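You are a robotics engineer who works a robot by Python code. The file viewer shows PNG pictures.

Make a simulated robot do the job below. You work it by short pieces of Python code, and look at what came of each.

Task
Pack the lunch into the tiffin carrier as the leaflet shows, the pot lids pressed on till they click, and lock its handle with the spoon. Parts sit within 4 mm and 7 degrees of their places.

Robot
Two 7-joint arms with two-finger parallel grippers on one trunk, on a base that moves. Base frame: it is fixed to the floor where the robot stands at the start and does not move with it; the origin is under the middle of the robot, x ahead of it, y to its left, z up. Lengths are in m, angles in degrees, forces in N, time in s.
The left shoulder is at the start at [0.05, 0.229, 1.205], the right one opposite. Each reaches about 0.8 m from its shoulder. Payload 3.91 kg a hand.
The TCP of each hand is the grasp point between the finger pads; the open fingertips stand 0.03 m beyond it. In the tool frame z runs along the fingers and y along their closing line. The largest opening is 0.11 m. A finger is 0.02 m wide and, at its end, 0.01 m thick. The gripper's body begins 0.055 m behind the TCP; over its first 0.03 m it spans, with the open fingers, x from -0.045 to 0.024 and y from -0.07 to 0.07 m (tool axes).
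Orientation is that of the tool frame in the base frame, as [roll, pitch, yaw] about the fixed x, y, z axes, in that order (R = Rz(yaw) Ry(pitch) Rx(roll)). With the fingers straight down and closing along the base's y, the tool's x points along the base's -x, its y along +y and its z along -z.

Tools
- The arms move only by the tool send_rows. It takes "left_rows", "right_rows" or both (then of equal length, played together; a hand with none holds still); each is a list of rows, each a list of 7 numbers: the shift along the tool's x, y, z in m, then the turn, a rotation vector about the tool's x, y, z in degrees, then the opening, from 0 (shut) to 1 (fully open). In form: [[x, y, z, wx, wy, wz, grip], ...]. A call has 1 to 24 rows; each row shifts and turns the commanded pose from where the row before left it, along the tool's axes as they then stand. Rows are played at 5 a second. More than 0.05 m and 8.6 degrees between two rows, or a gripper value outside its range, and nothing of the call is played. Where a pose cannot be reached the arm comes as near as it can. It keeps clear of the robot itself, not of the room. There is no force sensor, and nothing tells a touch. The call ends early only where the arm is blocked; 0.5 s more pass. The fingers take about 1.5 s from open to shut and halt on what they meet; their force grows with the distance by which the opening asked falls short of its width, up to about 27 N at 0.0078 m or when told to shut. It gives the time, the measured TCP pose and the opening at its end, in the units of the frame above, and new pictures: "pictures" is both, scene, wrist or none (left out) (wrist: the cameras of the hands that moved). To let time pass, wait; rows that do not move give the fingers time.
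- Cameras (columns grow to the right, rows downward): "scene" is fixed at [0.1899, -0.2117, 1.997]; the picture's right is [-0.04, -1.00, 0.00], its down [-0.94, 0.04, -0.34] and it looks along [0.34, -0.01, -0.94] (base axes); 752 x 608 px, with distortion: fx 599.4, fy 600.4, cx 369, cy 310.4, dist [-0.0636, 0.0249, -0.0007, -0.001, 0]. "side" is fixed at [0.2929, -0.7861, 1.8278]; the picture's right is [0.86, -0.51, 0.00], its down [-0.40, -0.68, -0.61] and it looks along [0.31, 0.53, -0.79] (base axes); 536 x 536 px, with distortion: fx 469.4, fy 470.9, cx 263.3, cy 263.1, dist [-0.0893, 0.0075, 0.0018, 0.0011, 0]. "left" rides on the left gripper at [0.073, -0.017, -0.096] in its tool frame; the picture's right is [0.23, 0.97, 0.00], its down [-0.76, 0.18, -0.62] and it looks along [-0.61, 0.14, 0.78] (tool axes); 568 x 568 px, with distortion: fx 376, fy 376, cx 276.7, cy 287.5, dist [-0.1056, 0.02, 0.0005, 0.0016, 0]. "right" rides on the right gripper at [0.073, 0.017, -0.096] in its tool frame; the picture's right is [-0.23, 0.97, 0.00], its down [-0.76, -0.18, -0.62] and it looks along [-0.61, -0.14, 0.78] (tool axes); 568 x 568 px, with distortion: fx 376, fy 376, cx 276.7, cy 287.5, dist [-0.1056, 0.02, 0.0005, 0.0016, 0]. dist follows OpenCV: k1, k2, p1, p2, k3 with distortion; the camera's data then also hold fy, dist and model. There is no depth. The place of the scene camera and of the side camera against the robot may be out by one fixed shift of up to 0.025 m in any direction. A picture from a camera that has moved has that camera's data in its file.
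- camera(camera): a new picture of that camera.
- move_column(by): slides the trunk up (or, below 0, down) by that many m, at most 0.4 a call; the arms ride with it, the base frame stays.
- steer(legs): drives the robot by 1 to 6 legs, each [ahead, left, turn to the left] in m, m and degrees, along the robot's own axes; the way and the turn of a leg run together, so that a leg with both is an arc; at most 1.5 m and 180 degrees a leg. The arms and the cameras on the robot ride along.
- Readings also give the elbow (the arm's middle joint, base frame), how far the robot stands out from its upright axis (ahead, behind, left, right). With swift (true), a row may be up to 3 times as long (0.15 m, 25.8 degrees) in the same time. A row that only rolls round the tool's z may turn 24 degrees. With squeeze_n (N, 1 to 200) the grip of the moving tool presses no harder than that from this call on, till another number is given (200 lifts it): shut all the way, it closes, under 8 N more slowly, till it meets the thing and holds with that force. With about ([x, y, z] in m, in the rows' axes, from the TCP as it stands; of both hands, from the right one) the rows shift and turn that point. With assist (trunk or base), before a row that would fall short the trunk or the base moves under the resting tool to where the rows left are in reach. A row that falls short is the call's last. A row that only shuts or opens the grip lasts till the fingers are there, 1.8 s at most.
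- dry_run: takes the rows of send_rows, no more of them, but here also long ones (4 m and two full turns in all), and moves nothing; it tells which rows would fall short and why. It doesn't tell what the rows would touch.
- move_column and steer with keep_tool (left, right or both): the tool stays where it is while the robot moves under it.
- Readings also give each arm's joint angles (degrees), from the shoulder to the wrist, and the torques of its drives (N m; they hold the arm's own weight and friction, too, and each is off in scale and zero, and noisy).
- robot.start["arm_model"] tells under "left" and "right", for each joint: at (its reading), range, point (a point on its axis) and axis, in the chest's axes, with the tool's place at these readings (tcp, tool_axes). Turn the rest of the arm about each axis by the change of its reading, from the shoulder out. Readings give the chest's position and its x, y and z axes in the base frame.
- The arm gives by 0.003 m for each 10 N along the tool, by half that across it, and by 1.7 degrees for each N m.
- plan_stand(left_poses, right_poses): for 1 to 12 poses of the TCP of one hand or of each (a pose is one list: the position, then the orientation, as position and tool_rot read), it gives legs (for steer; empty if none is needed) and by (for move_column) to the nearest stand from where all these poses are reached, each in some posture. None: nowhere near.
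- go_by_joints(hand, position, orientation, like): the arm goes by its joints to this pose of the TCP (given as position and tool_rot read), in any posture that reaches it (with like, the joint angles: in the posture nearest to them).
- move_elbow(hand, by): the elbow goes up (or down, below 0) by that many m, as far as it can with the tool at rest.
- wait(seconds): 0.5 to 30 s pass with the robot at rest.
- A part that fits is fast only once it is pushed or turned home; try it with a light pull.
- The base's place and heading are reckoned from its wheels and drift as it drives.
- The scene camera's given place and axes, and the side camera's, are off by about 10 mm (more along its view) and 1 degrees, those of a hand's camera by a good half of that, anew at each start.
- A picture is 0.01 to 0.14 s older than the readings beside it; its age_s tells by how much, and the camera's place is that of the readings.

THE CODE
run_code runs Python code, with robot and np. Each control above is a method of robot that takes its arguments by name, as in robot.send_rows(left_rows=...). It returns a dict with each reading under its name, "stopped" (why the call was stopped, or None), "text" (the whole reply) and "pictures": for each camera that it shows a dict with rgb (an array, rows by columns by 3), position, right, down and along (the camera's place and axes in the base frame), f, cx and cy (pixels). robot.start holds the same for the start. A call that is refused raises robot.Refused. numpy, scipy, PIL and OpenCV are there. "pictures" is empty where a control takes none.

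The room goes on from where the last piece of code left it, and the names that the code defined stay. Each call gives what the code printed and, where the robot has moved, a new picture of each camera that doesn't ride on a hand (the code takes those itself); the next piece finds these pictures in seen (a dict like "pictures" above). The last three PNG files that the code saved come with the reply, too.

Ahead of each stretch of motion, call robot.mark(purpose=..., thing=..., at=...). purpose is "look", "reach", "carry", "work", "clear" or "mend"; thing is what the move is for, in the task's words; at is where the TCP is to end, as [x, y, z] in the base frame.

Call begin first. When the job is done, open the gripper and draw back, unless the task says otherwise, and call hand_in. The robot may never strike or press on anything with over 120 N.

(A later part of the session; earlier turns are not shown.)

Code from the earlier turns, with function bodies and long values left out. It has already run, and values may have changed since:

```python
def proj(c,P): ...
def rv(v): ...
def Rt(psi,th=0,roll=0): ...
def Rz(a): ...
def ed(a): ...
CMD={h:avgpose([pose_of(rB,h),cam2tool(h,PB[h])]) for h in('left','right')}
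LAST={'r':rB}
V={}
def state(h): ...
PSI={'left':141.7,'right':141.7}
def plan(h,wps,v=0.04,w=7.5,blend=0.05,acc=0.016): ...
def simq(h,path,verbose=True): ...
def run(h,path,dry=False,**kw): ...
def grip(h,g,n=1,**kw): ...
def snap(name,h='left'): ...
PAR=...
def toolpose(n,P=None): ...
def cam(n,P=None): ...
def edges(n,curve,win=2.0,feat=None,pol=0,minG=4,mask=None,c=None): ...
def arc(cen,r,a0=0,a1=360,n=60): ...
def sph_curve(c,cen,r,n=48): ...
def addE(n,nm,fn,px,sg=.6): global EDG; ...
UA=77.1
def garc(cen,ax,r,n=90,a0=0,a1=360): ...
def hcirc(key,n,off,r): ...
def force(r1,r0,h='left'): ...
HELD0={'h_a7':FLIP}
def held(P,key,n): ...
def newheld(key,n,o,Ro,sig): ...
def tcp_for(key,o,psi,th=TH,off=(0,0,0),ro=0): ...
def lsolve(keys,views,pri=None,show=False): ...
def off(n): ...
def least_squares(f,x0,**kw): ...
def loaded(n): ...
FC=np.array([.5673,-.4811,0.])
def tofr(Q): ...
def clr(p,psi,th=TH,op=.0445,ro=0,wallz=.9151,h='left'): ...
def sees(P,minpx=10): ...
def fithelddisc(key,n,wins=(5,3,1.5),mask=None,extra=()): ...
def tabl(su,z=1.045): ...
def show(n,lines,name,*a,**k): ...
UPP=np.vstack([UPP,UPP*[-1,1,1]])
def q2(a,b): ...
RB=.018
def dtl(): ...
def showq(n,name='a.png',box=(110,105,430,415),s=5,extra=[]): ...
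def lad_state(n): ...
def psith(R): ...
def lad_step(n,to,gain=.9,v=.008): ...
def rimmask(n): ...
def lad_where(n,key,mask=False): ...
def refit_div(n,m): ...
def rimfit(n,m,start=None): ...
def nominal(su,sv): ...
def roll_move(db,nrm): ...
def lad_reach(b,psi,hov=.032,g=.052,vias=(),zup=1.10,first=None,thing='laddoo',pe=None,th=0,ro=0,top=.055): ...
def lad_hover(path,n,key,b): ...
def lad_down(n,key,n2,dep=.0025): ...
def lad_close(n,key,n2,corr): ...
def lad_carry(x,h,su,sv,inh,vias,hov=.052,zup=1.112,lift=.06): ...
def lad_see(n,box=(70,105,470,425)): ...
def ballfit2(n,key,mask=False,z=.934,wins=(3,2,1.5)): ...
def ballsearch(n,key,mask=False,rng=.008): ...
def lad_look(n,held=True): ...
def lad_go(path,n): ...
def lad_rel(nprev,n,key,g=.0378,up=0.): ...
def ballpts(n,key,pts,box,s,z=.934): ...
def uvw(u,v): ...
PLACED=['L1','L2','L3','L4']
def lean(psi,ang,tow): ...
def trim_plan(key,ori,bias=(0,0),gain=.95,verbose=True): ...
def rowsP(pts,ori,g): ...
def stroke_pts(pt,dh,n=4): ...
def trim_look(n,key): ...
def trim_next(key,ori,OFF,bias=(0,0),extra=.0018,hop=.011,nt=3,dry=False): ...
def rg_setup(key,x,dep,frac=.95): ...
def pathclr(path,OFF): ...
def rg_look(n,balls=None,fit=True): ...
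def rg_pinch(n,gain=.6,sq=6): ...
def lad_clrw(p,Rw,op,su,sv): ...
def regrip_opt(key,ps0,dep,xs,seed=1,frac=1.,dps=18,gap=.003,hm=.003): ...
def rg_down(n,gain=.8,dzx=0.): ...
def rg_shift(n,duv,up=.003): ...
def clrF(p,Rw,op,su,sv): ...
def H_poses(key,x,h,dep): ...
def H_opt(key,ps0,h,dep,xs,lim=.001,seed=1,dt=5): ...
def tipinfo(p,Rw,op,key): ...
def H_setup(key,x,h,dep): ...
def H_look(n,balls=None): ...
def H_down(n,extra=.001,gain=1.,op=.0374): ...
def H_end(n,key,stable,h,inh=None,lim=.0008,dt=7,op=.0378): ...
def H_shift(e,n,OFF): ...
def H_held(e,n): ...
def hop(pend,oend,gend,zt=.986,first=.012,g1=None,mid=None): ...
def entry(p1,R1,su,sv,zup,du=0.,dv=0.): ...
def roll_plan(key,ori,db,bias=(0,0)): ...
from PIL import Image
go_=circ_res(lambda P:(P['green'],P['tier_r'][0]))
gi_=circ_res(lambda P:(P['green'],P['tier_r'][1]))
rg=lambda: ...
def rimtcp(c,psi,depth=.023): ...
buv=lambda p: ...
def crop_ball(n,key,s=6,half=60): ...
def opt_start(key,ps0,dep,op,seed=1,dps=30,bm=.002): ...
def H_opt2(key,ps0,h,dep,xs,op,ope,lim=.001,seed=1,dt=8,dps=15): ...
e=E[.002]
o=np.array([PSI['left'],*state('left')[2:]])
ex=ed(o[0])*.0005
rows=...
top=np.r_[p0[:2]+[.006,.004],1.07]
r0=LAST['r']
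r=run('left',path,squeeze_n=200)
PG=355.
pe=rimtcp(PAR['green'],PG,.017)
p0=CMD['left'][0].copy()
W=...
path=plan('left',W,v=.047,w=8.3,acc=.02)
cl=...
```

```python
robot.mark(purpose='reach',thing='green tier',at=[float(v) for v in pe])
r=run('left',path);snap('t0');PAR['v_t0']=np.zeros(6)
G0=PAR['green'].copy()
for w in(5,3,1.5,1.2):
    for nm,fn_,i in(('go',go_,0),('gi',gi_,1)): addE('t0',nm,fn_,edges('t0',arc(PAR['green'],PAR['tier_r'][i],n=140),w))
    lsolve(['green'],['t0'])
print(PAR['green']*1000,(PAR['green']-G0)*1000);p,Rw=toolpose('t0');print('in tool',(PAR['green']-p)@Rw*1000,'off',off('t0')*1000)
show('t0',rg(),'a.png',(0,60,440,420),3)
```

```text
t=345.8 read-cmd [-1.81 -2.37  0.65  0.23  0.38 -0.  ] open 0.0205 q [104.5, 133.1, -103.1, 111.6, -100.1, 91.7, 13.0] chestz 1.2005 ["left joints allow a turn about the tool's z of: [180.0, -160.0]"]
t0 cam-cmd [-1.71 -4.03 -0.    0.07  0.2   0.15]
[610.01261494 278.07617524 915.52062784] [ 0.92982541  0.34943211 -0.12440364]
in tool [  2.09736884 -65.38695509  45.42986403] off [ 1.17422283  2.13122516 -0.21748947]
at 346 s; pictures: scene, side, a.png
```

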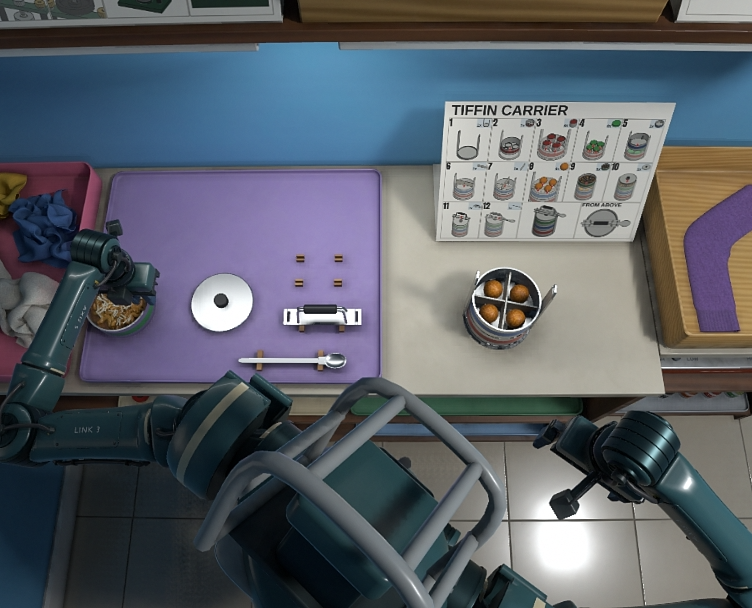

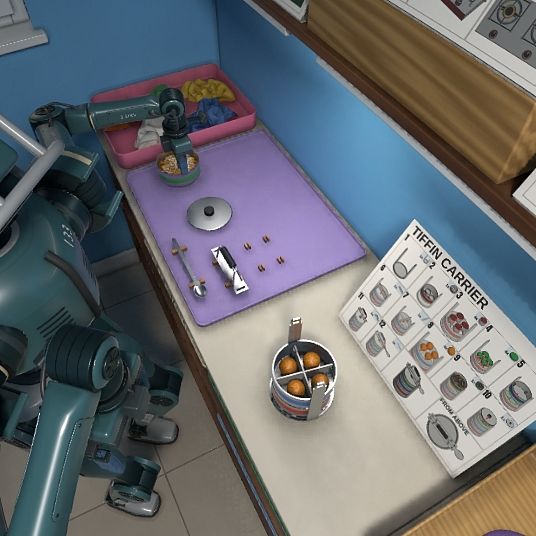

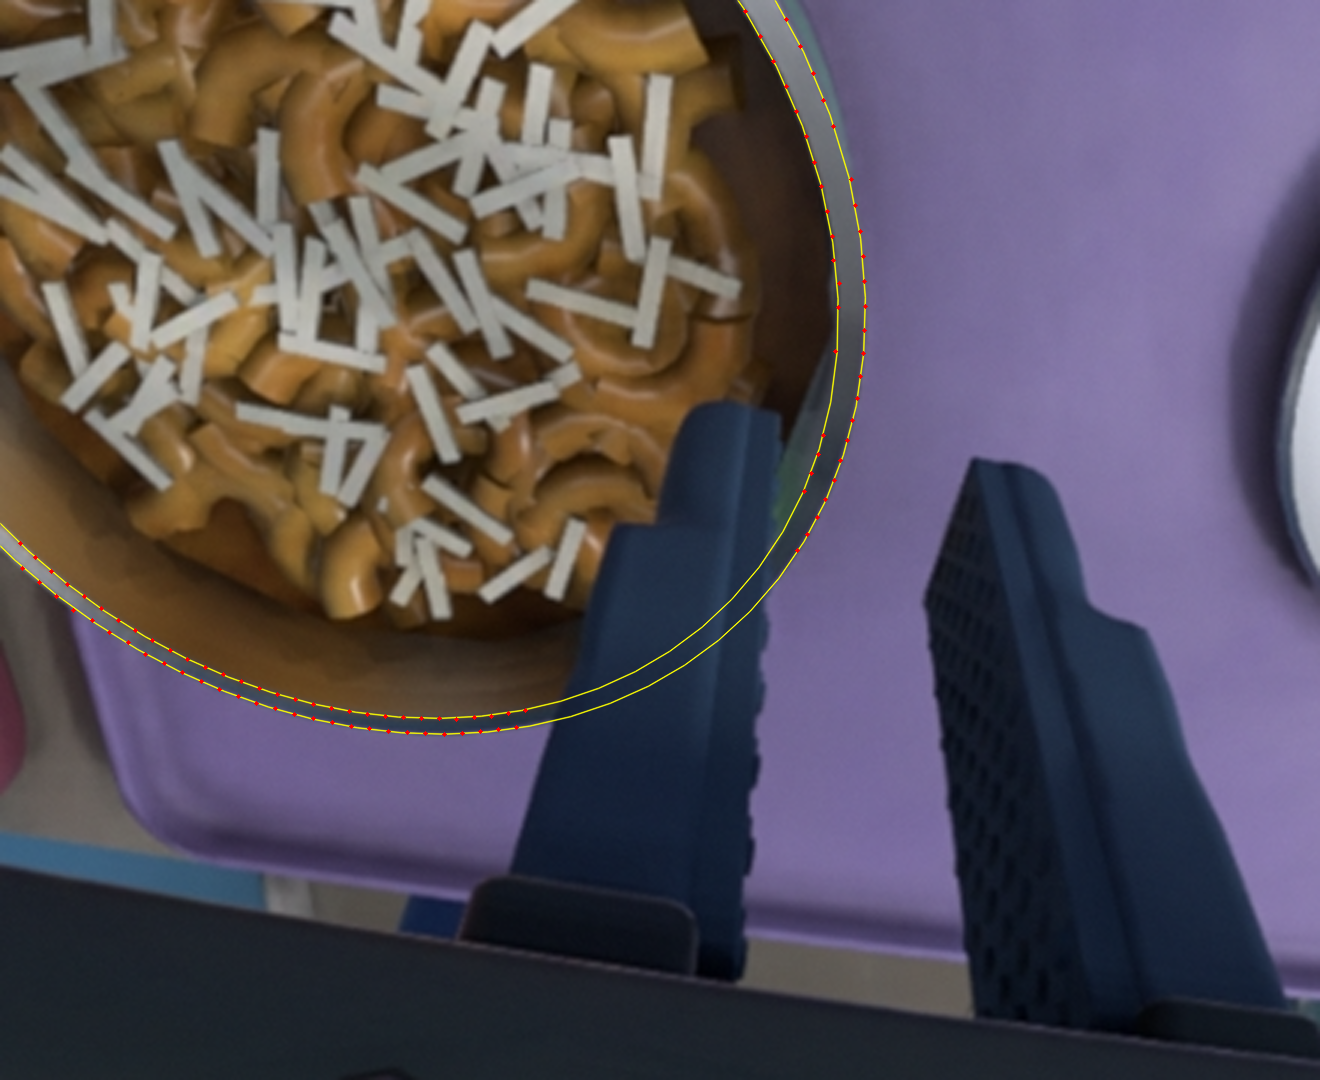

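```python
p,Rw=toolpose('t0');d=Rw@((PAR['green']-p)@Rw-[0,-.0623,.013]);d[2]-=.0008;print(d)
p0=CMD['left'][0].copy();o=(PG,0,0)
rows=[np.r_[p0+d*[sx,sx,sz],o,g] for sx,sz,g in((.6,.15,.016),(1,.42,.012),(1,.68,.012),(1,.88,.012),(1,1,.012))]
r0=LAST['r'];r=run('left',np.array(rows));print(force(r,r0))
snap('t1');PAR['v_t1']=np.zeros(6);G0=PAR['green'].copy()
for w in(5,3,1.5,1.2):
    for nm,fn_,i in(('go',go_,0),('gi',gi_,1)): addE('t1',nm,fn_,edges('t1',arc(PAR['green'],PAR['tier_r'][i],n=140),w))
    lsolve(['green'],['t1'])
print((PAR['green']-G0)*1000);p,Rw=toolpose('t1');print('in tool',(PAR['green']-p)@Rw*1000,'off',off('t1')*1000)
show('t1',rg(),'a.png',(0,60,440,420),3)
```

```text
[ 0.00224686  0.00295125 -0.03323249]
t=347.1 read-cmd [-1.16 -3.72  7.99  0.39 -0.13  0.  ] open 0.0123 q [105.8, 132.7, -108.5, 109.6, -102.6, 87.5, 12.3] chestz 1.202 ["left joints allow a turn about the tool's z of: [180.0, -170.0]"]
[-3.3 -0.4 18.9]
t1 cam-cmd [-0.94 -4.77  7.84  0.3  -0.07 -0.01]
[0.95142052 0.173178   0.03298315]
in tool [  0.27630178 -63.15782365  17.39276676] off [ 0.69767528  2.82974542 -5.27471228]
at 347 s; pictures: scene, side, a.png
```

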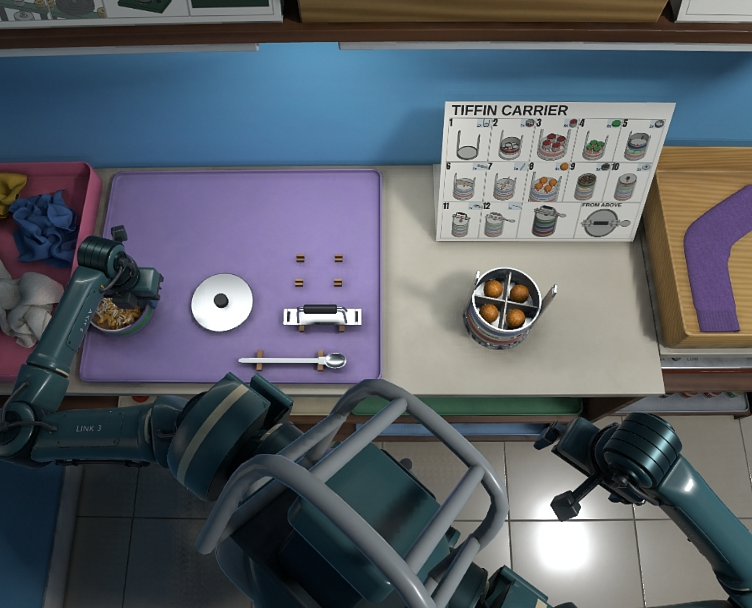

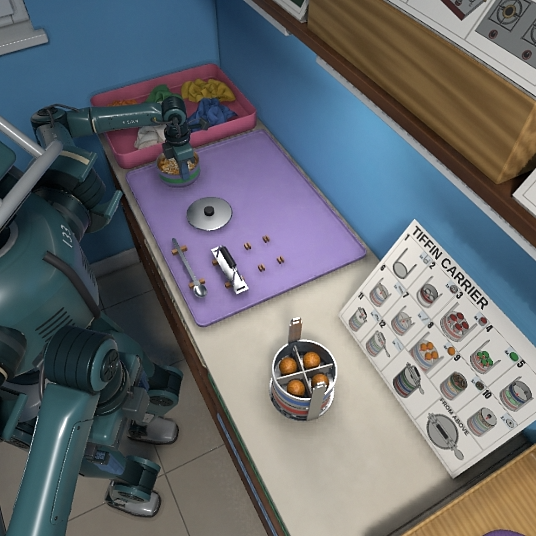

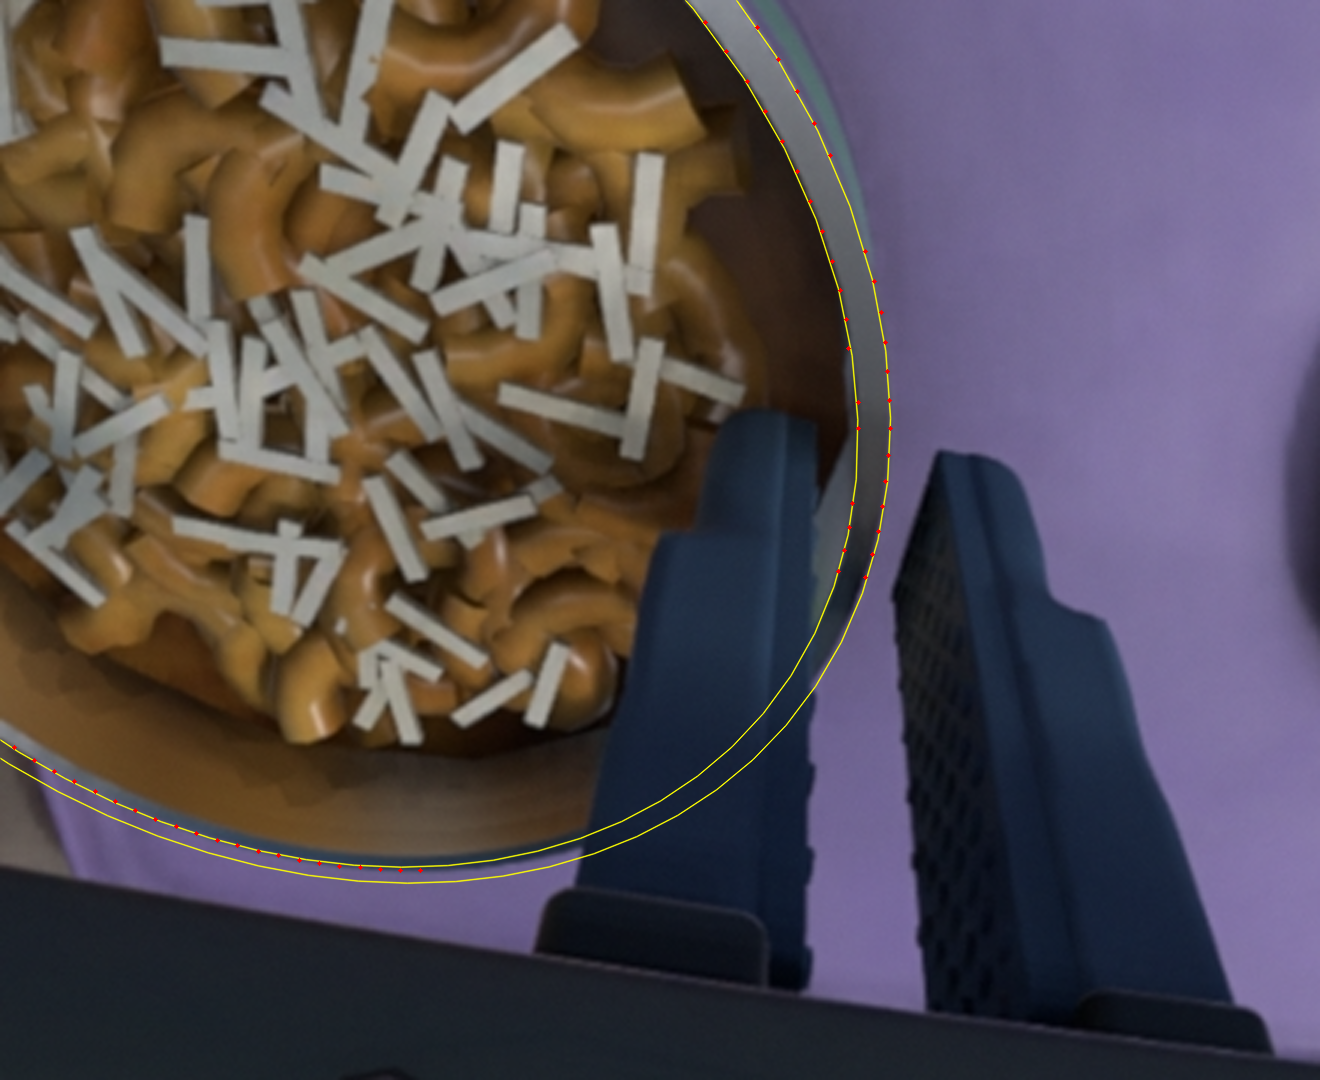

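```python
PAR['green']=G0.copy();loaded('t1')
for w in(3,1.5,1.2):
    for nm,fn_,i in(('go',go_,0),('gi',gi_,1)): addE('t1',nm,fn_,edges('t1',arc(PAR['green'],PAR['tier_r'][i],n=140),w))
    lsolve(['v_t1'],['t1'])
print(PAR['v_t1']*1000);p,Rw=toolpose('t1');print('in tool',(PAR['green']-p)@Rw*1000,'off',off('t1')*1000)
show('t1',rg(),'a.png',(0,60,440,420),3)
```

```text
[ 0.28538612  0.32853837  0.44484702  0.18353626  0.05137877 -0.03557373]
in tool [ -0.40703083 -62.85560914  20.24619831] off [ 0.9611268   2.81607976 -7.95691544]
at 347 s; pictures: a.png
```

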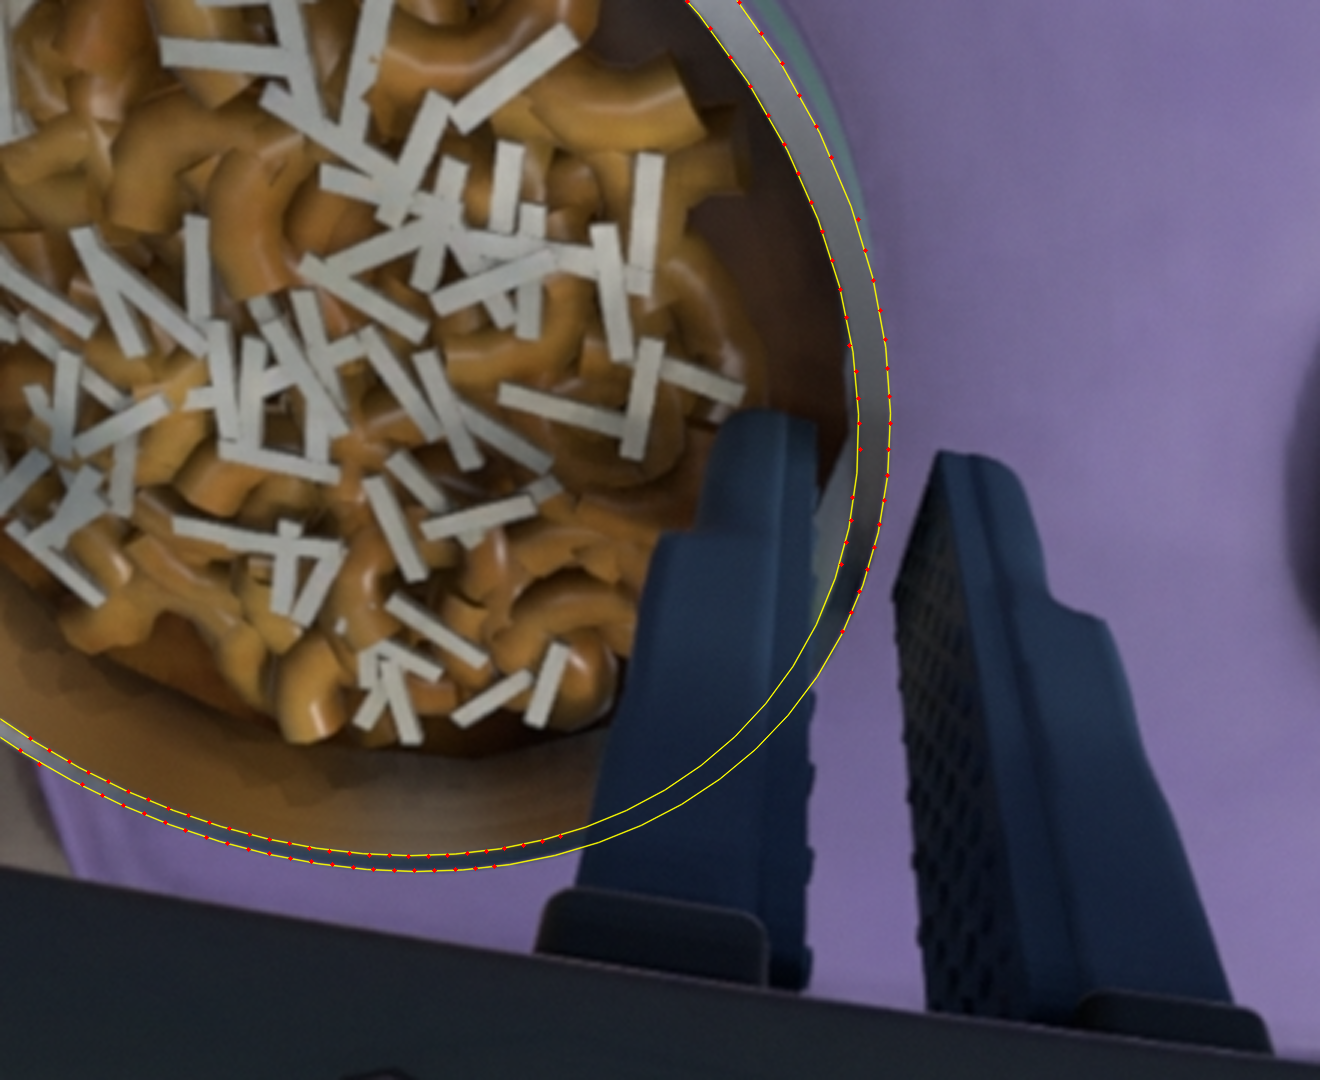

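```python
p0=CMD['left'][0].copy();o=(PG,0,0);p1_=p0+[0,0,.0073]
r0=LAST['r'];r=run('left',np.array([np.r_[p0+[0,0,.005],o,.012],np.r_[p1_,o,.012],np.r_[p1_,o,0]]));print(force(r,r0))
snap('t2');PAR['v_t2']=np.zeros(6)
for w in(4,2,1.2):
    for nm,fn_,i in(('go',go_,0),('gi',gi_,1)): addE('t2',nm,fn_,edges('t2',arc(PAR['green'],PAR['tier_r'][i],n=140),w))
    lsolve(['v_t2'],['t2'])
print(PAR['v_t2']*1000);p,Rw=toolpose('t2');print('in tool',(PAR['green']-p)@Rw*1000,'off',off('t2')*1000)
show('t2',rg(),'a.png',(0,60,440,420),3)
```

```text
t=348.0 read-cmd [-0.76 -1.72  1.39  0.19 -0.12  0.1 ] open 0.0036 q [105.4, 133.1, -108.0, 109.9, -102.3, 87.5, 12.1] chestz 1.2012 ["left joints allow a turn about the tool's z of: [180.0, -170.0]"]
[  3.5   0.8 -18.7]
t2 cam-cmd [-1.53 -2.66  1.29  0.18 -0.13  0.06]
[-0.26911924 -0.57934264 -0.06217838  0.00331432 -0.00318832  0.03054493]
in tool [ -0.20090825 -62.16971772  20.16232847] off [ 1.03242578  2.03953585 -0.82971315]
at 348 s; pictures: scene, side, a.png
```

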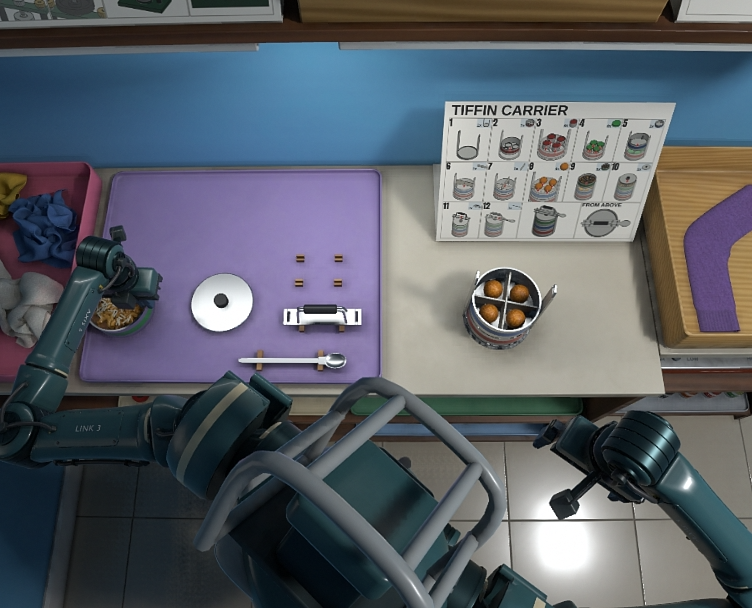

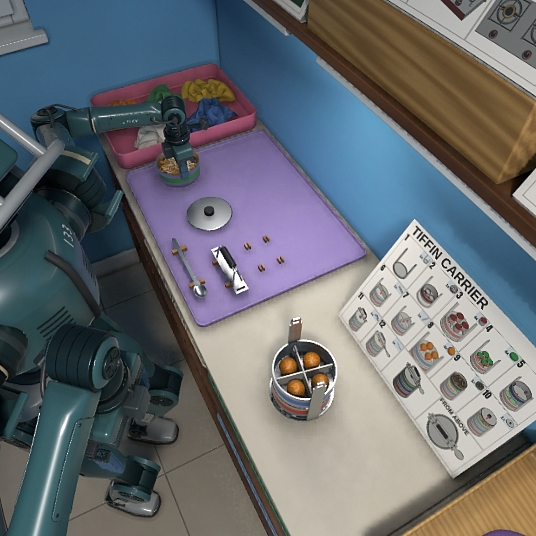

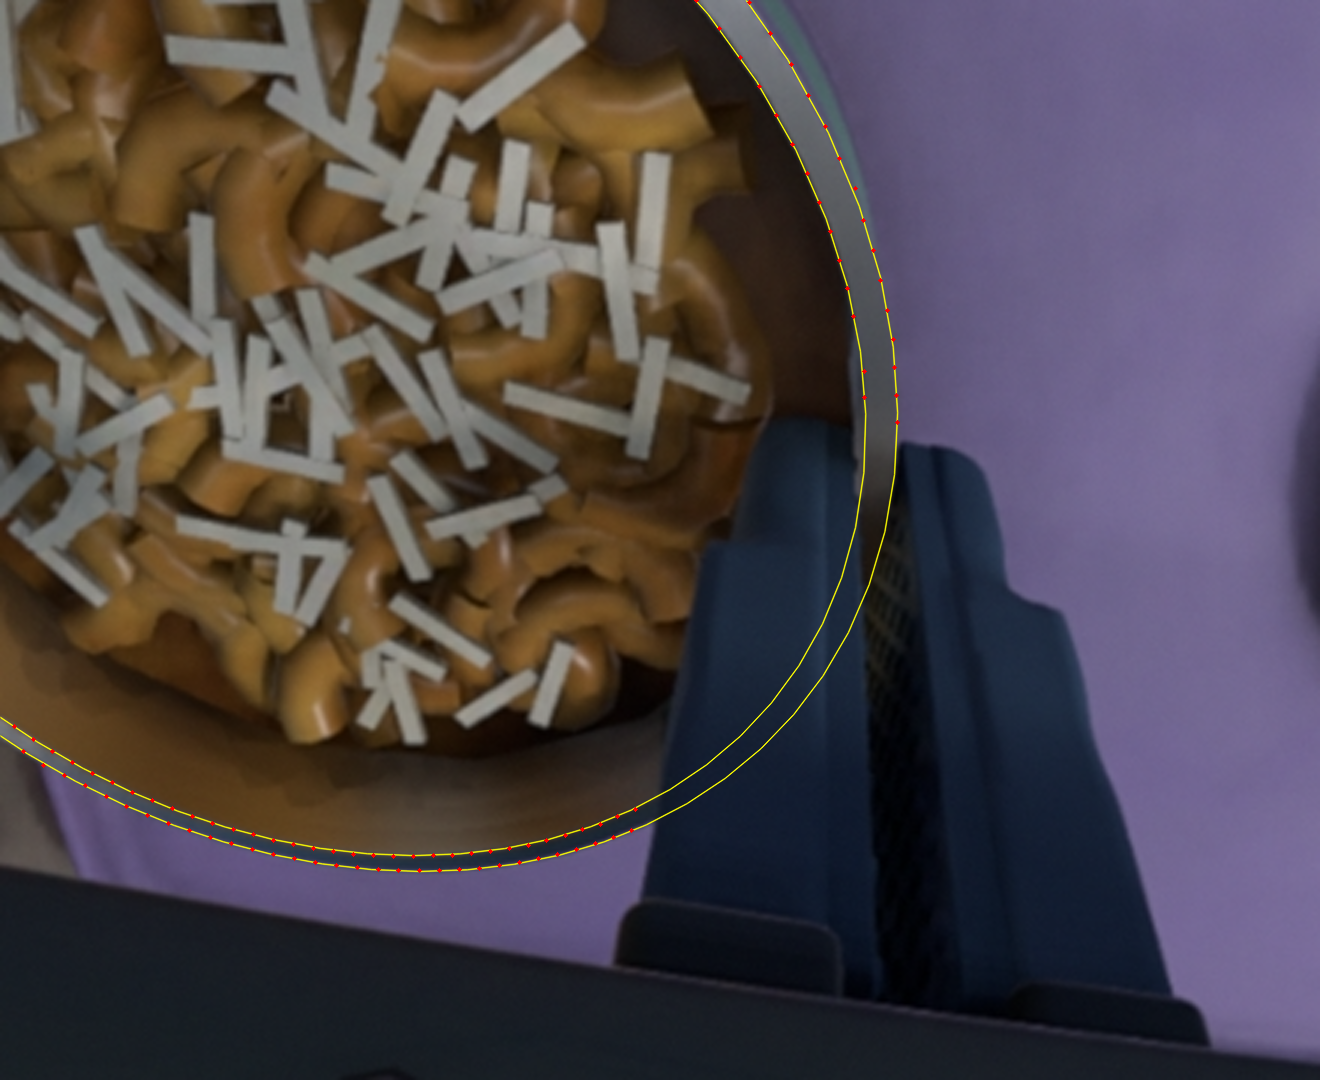

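```python
newheld('h_g','t2',PAR['green'],np.eye(3),[.002,.002,.002,.05,.05,.05])
robot.mark(purpose='carry',thing='green tier',at=[float(v) for v in rimtcp(np.r_[PAR['blue2'][:2],1.007],302.1,.0098)])
p0=CMD['left'][0].copy()
r0=LAST['r'];r=run('left',np.array(rowsP([p0+[0,0,z] for z in(.002,.006,.012,.018,.021)],o,0)));print(force(r,r0))
snap('t3');PAR['v_t3']=np.zeros(6)
fithelddisc('h_g','t3')
og,Rg=held(PAR,'h_g','t3');print(og,np.degrees(Rg[:2,2]))
show('t3',[garc(*hcirc('h_g','t3',[0,0,0],r_)(PAR),100) for r_ in PAR['tier_r']],'a.png',(0,60,440,420),3)
```

```text
t=349.3 read-cmd [-1.26 -1.62 -2.21 -0.31 -0.07 -0.  ] open 0.0036 q [104.7, 133.2, -103.7, 110.7, -100.1, 90.7, 11.9] chestz 1.1991 ["left joints allow a turn about the tool's z of: [180.0, -170.0]"]
[-1.4 -1.7 -2.7]
t3 cam-cmd [-1.28 -1.82 -1.39 -0.29 -0.1   0.04]
h_g [  0.33 -62.27  21.01] [-1.13  0.24 -0.  ]
t3 ho 57 mean -0.05 rms 0.21
t3 hi 62 mean 0.05 rms 0.17
[0.61077983 0.27890374 0.93329238] [-0.11516934  1.46973631]
at 349 s; pictures: scene, side, a.png
```

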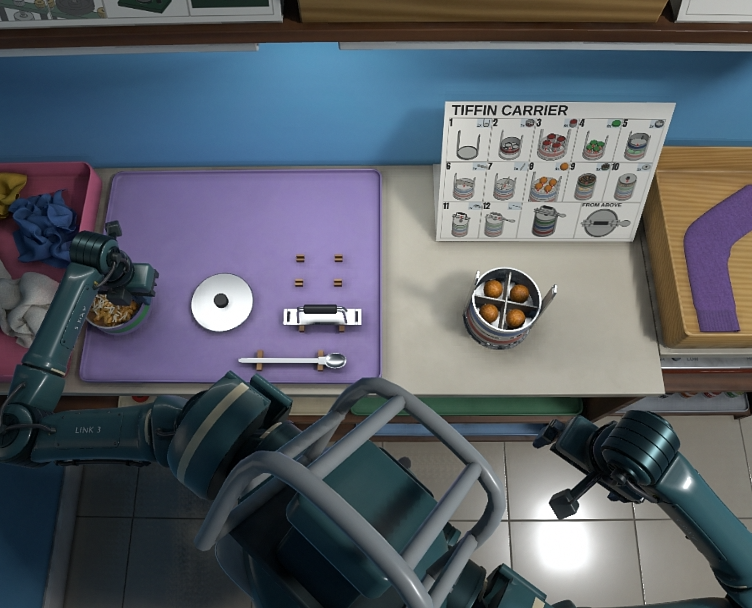

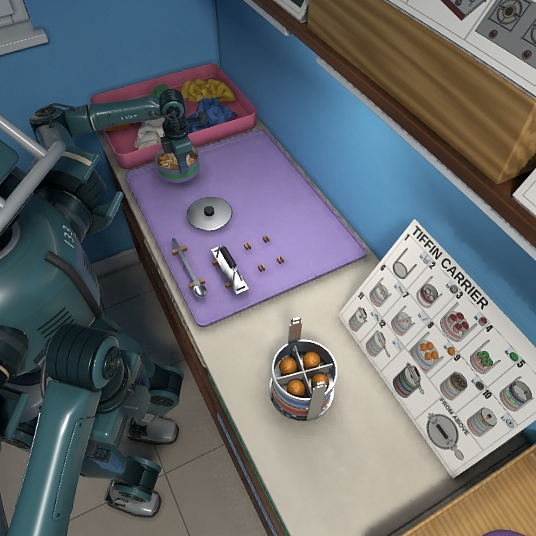

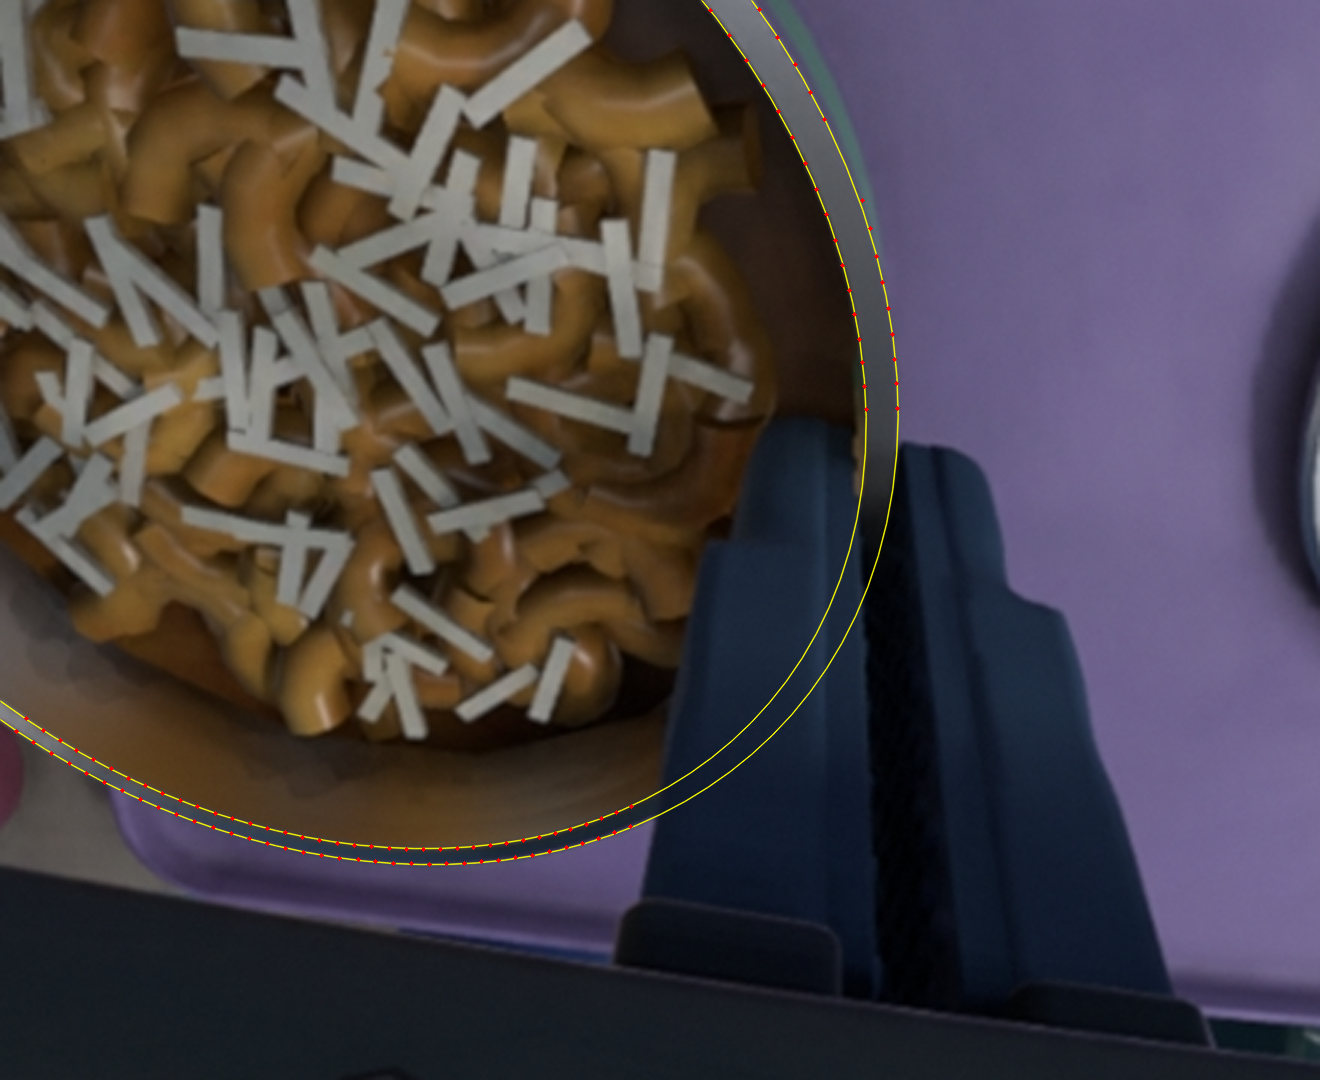

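```python
def level(key,psi,n=None,th0=0):
    x=PAR[key];a=rv(x[3:6])@HELD0[key][:,2];dR=np.eye(3) if n is None else V[n]['cmd'][1].T@toolpose(n)[1]
    s=least_squares(lambda t:(Rt(psi,t[0],t[1])@dR@a)[:2],[th0,0.]).x;return s
PP=302.1;th,ro=level('h_g',PP,'t3');print(th,ro)
tgt=np.r_[PAR['blue2'][:2],1.007];pf=tcp_for('h_g',tgt,PP,th,ro=ro);print(pf)
OFFG=np.array([.0005,.0025,.0005])
W=[dict(d=[0,-.004,.025],v=.02,b=.015),dict(p=np.array([.61,.08,1.0]),psi=349,th=th,ro=ro,b=.07),dict(p=np.array([.60,-.17,1.06]),psi=332,b=.08),dict(p=np.array([.565,-.36,1.138]),psi=315,b=.04),dict(p=np.r_[(pf+OFFG)[:2],1.138],psi=PP,b=.012),dict(p=np.r_[(pf+OFFG)[:2],1.123],v=.012)]
path=plan('left',W,v=.045,w=8.3,acc=.012);simq('left',path);print(path.round(3))
def tier_clr(path,key):
    out=[]
    for k in np.vstack([np.linspace(a,b_,5) for a,b_ in zip(path[:-1],path[1:])]):
        c=k[:3]+Rt(*k[3:6])@PAR[key][:3];U=UPP@Rz(UA).T+np.r_[FC[:2],0];out.append(q2(np.hypot(*(U-c)[:,:2].T)-.0645,c[2]-.05-U[:,2]))
    return np.min(out)
print(tier_clr(path,'h_g'))
if len(path)<=24: run('left',path,dry=True)
```

```text
0.24282492941917333 1.454285454966021
[ 0.51418255 -0.51384963  1.02642404]
rows 21 err 0.0 minmargin [ 60.  14.  45.  14.  65.  20. 108.] end [108.   1. -98.  62. -72.  93.  40.]
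[[  0.606   0.216   0.969 354.991   0.      0.002   0.   ]
 [  0.606   0.197   0.983 354.251   0.03    0.182   0.   ]
 [  0.607   0.162   0.988 352.661   0.095   0.567   0.   ]
 [  0.609   0.119   0.995 350.685   0.167   0.999   0.   ]
 [  0.609   0.076   1.002 348.414   0.216   1.293   0.   ]
 [  0.608   0.034   1.011 345.842   0.24    1.437   0.   ]
 [  0.606  -0.008   1.021 343.012   0.243   1.454   0.   ]
 [  0.605  -0.05    1.031 340.148   0.243   1.454   0.   ]
 [  0.603  -0.092   1.041 337.285   0.243   1.454   0.   ]
 [  0.601  -0.134   1.052 334.323   0.243   1.454   0.   ]
 [  0.597  -0.175   1.065 331.171   0.243   1.454   0.   ]
 [  0.591  -0.216   1.079 327.836   0.243   1.454   0.   ]
 [  0.584  -0.256   1.095 324.338   0.243   1.454   0.   ]
 [  0.577  -0.295   1.111 320.802   0.243   1.454   0.   ]
 [  0.57   -0.335   1.127 317.261   0.243   1.454   0.   ]
 [  0.559  -0.376   1.137 313.674   0.243   1.454   0.   ]
 [  0.546  -0.417   1.138 310.147   0.243   1.454   0.   ]
 [  0.533  -0.457   1.138 306.706   0.243   1.454   0.   ]
 [  0.522  -0.489   1.138 303.988   0.243   1.454   0.   ]
 [  0.515  -0.509   1.134 302.27    0.243   1.454   0.   ]
 [  0.515  -0.511   1.123 302.1     0.243   1.454   0.   ]]
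0.010075963772133711
every row is in reach
at 349 s; pictures: scene, side
```

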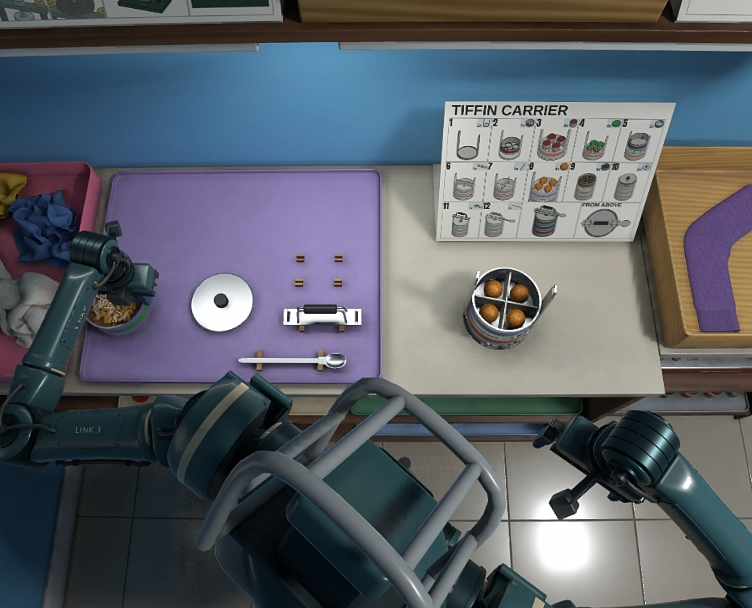

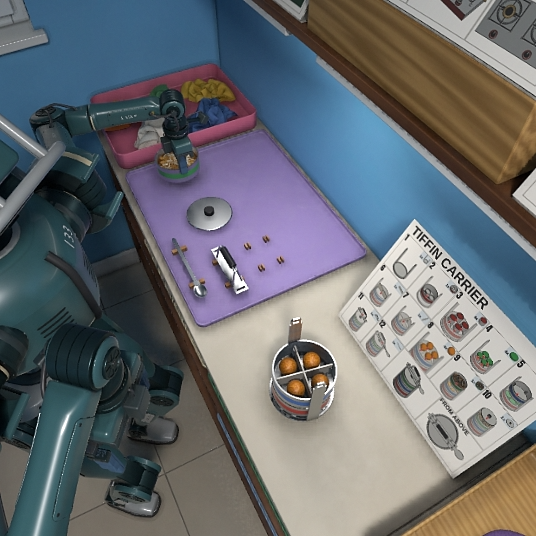

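```python
path[-1,2]=1.127
r=run('left',path);snap('t4');PAR['v_t4']=np.zeros(6)
fithelddisc('h_g','t4')
og,Rg=held(PAR,'h_g','t4');print(og,np.degrees(Rg[:2,2]),tofr(og[None])*1000)
show('t4',[garc(*hcirc('h_g','t4',[0,0,0],r_)(PAR),100) for r_ in PAR['tier_r']]+tabl(-1,1.0435)+tabl(1,1.0435)+[arc(PAR['blue2'],.0644)],'a.png',(0,0,568,420),2)
```

```text
t=353.9 read-cmd [ 0.02  0.65 -0.5   0.11  0.49  0.1 ] open 0.0038 q [106.4, 1.0, -94.1, 61.1, -74.3, 95.9, 40.5] chestz 1.2007 ["left joints allow a turn about the tool's z of: [210.0, -150.0]"]
t4 cam-cmd [ 1.16  0.67 -1.26  0.05  0.43  0.01]
h_g [  0.49 -62.34  21.34] [-1.47  0.15 -0.  ]
t4 ho 57 mean -0.02 rms 0.17
t4 hi 63 mean 0.02 rms 0.12
[ 0.56841588 -0.47779743  1.10640797] [ 0.51992248 -0.11665497] [[   3.46834161   -0.35041554 1106.40797047]]
at 354 s; pictures: scene, side, a.png
```

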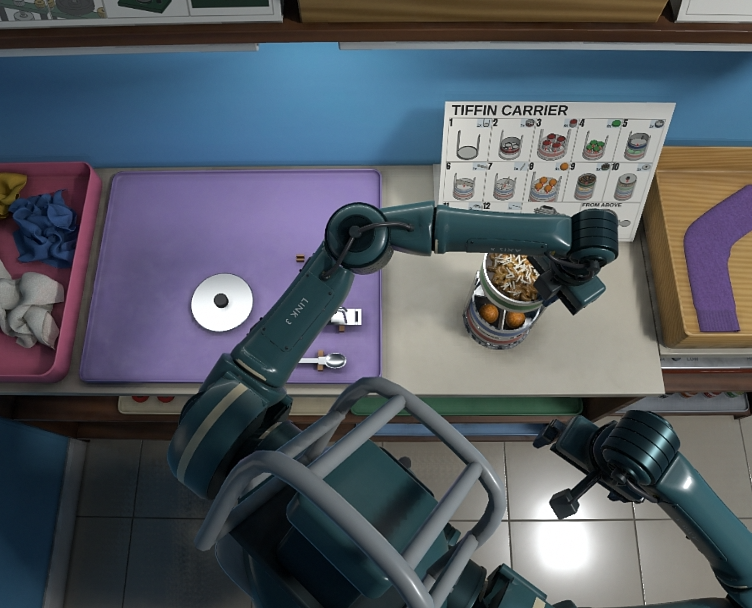

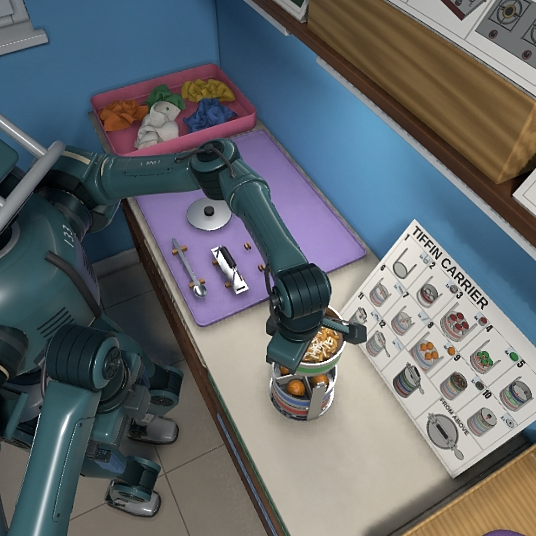

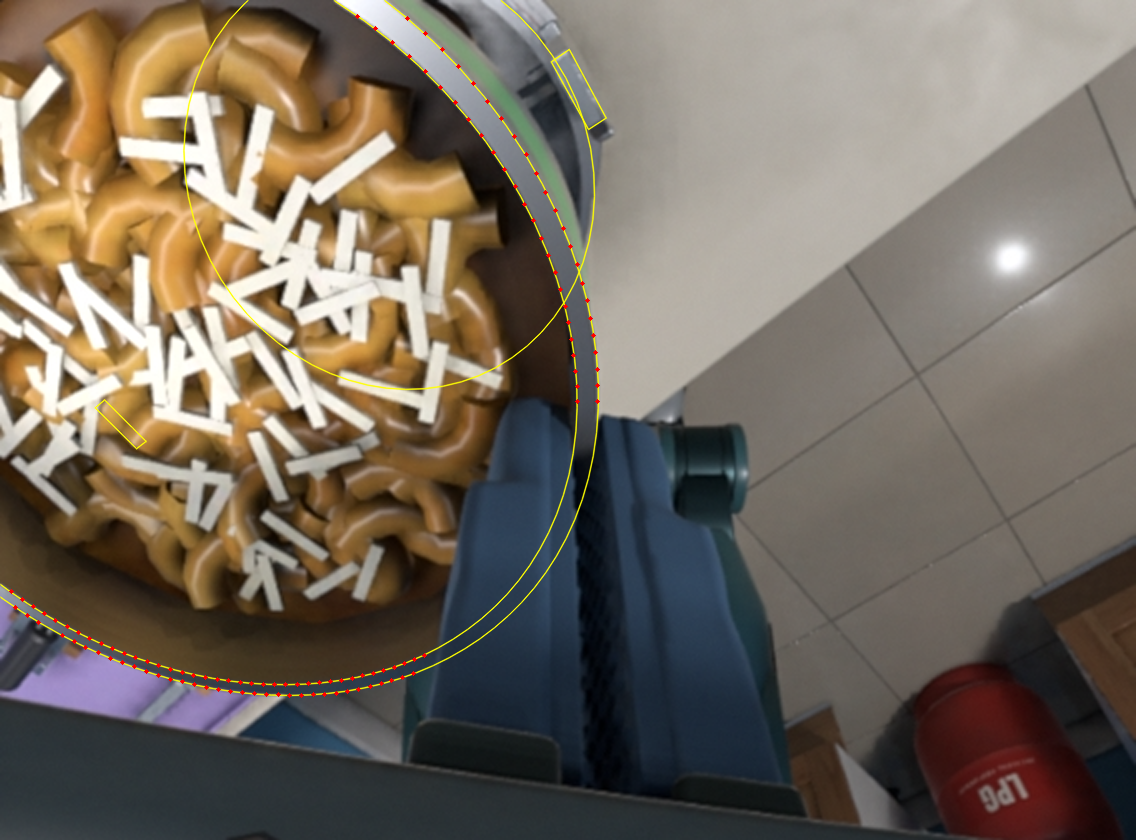

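```python
def tabviews(su):
    P=np.array([su*.068,0,1.033])@Rz(UA).T+np.r_[FC[:2],0]
    return [(s[0],float(s[1]),s[2]) for s in sees(P,25) if V[s[0]].get('h')=='left' and V[s[0]].get('grp')=='B']
print(tabviews(1));print(tabviews(-1))
show('t4',tabl(-1,1.0435)+[arc(PAR['blue2'],r_) for r_ in PAR['tier_r']],'a.png',(220,0,340,130),9)
```

```text
[('lB', 0.31, [172.0, 213.0]), ('a7', 0.22, [146.0, 259.0]), ('a8', 0.19, [122.0, 306.0]), ('j3', 0.22, [49.0, 218.0]), ('n3', 0.1, [71.0, 184.0]), ('q3', 0.11, [511.0, 262.0]), ('s15', 0.18, [168.0, 357.0]), ('s23', 0.14, [128.0, 181.0]), ('t4', 0.23, [69.0, 203.0])]
[('j3', 0.17, [272.0, 52.0]), ('j4', 0.11, [281.0, 71.0]), ('k3', 0.08, [355.0, 82.0]), ('k4', 0.05, [413.0, 109.0]), ('k5', 0.04, [461.0, 137.0]), ('m3', 0.12, [543.0, 300.0]), ('o3', 0.12, [494.0, 290.0]), ('p3', 0.1, [77.0, 196.0]), ('s15', 0.14, [468.0, 216.0]), ('s23', 0.2, [332.0, 381.0]), ('t4', 0.18, [288.0, 43.0])]
at 354 s; pictures: a.png
```

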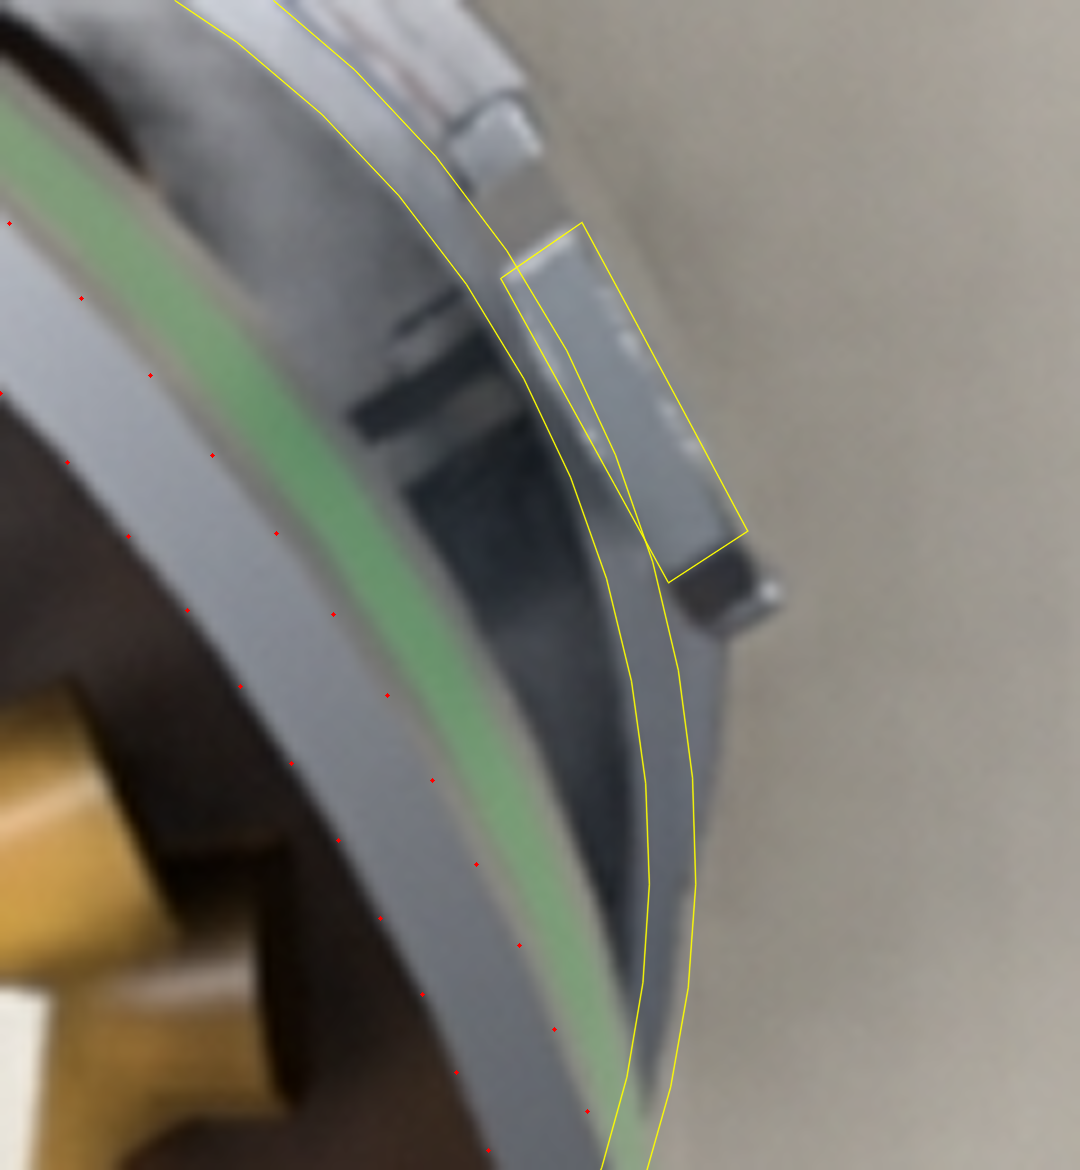

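```python
def cropP(n,P,half,s,lines=(),g=1):
    c=cam(n);u=proj(c,np.asarray(P)[None])[0].round().astype(int);x0=int(np.clip(u[0]-half,0,568-2*half));y0=int(np.clip(u[1]-half,0,568-2*half));box=(x0,y0,x0+2*half,y0+2*half)
    show(n,list(lines),'t.png',box,s,dots=False);print(n,box,s);return np.array(Image.open('t.png').convert('RGB'))
F2=lambda u,v,z:np.array([u,v,0])@Rz(UA).T+np.r_[FC[:2],z]
def grid(ims,nc,name):
    while len(ims)%nc: ims=ims+[ims[0]*0]
    Image.fromarray(np.vstack([np.hstack(ims[i:i+nc]) for i in range(0,len(ims),nc)])).save(name)
grid([cropP(n,F2(.068,0,1.031),80,4) for n in('n3','q3','q7','s23')],2,'a.png')
grid([cropP(n,F2(-.068,0,1.031),80,4) for n in('m3','o3','p3','s15')],2,'b.png')
grid([cropP(n,F2(-.068,0,1.031),160,2) for n in('k3','k4','k5','k6')],2,'c.png')
```

```text
n3 (0, 103, 160, 263) 4
q3 (408, 179, 568, 339) 4
q7 (408, 227, 568, 387) 4
s23 (50, 99, 210, 259) 4
m3 (408, 216, 568, 376) 4
o3 (408, 207, 568, 367) 4
p3 (2, 115, 162, 275) 4
s15 (385, 133, 545, 293) 4
k3 (193, 0, 513, 320) 2
k4 (247, 0, 567, 320) 2
k5 (248, 0, 568, 320) 2
k6 (248, 64, 568, 384) 2
at 354 s; pictures: b.png, t.png, c.png
```

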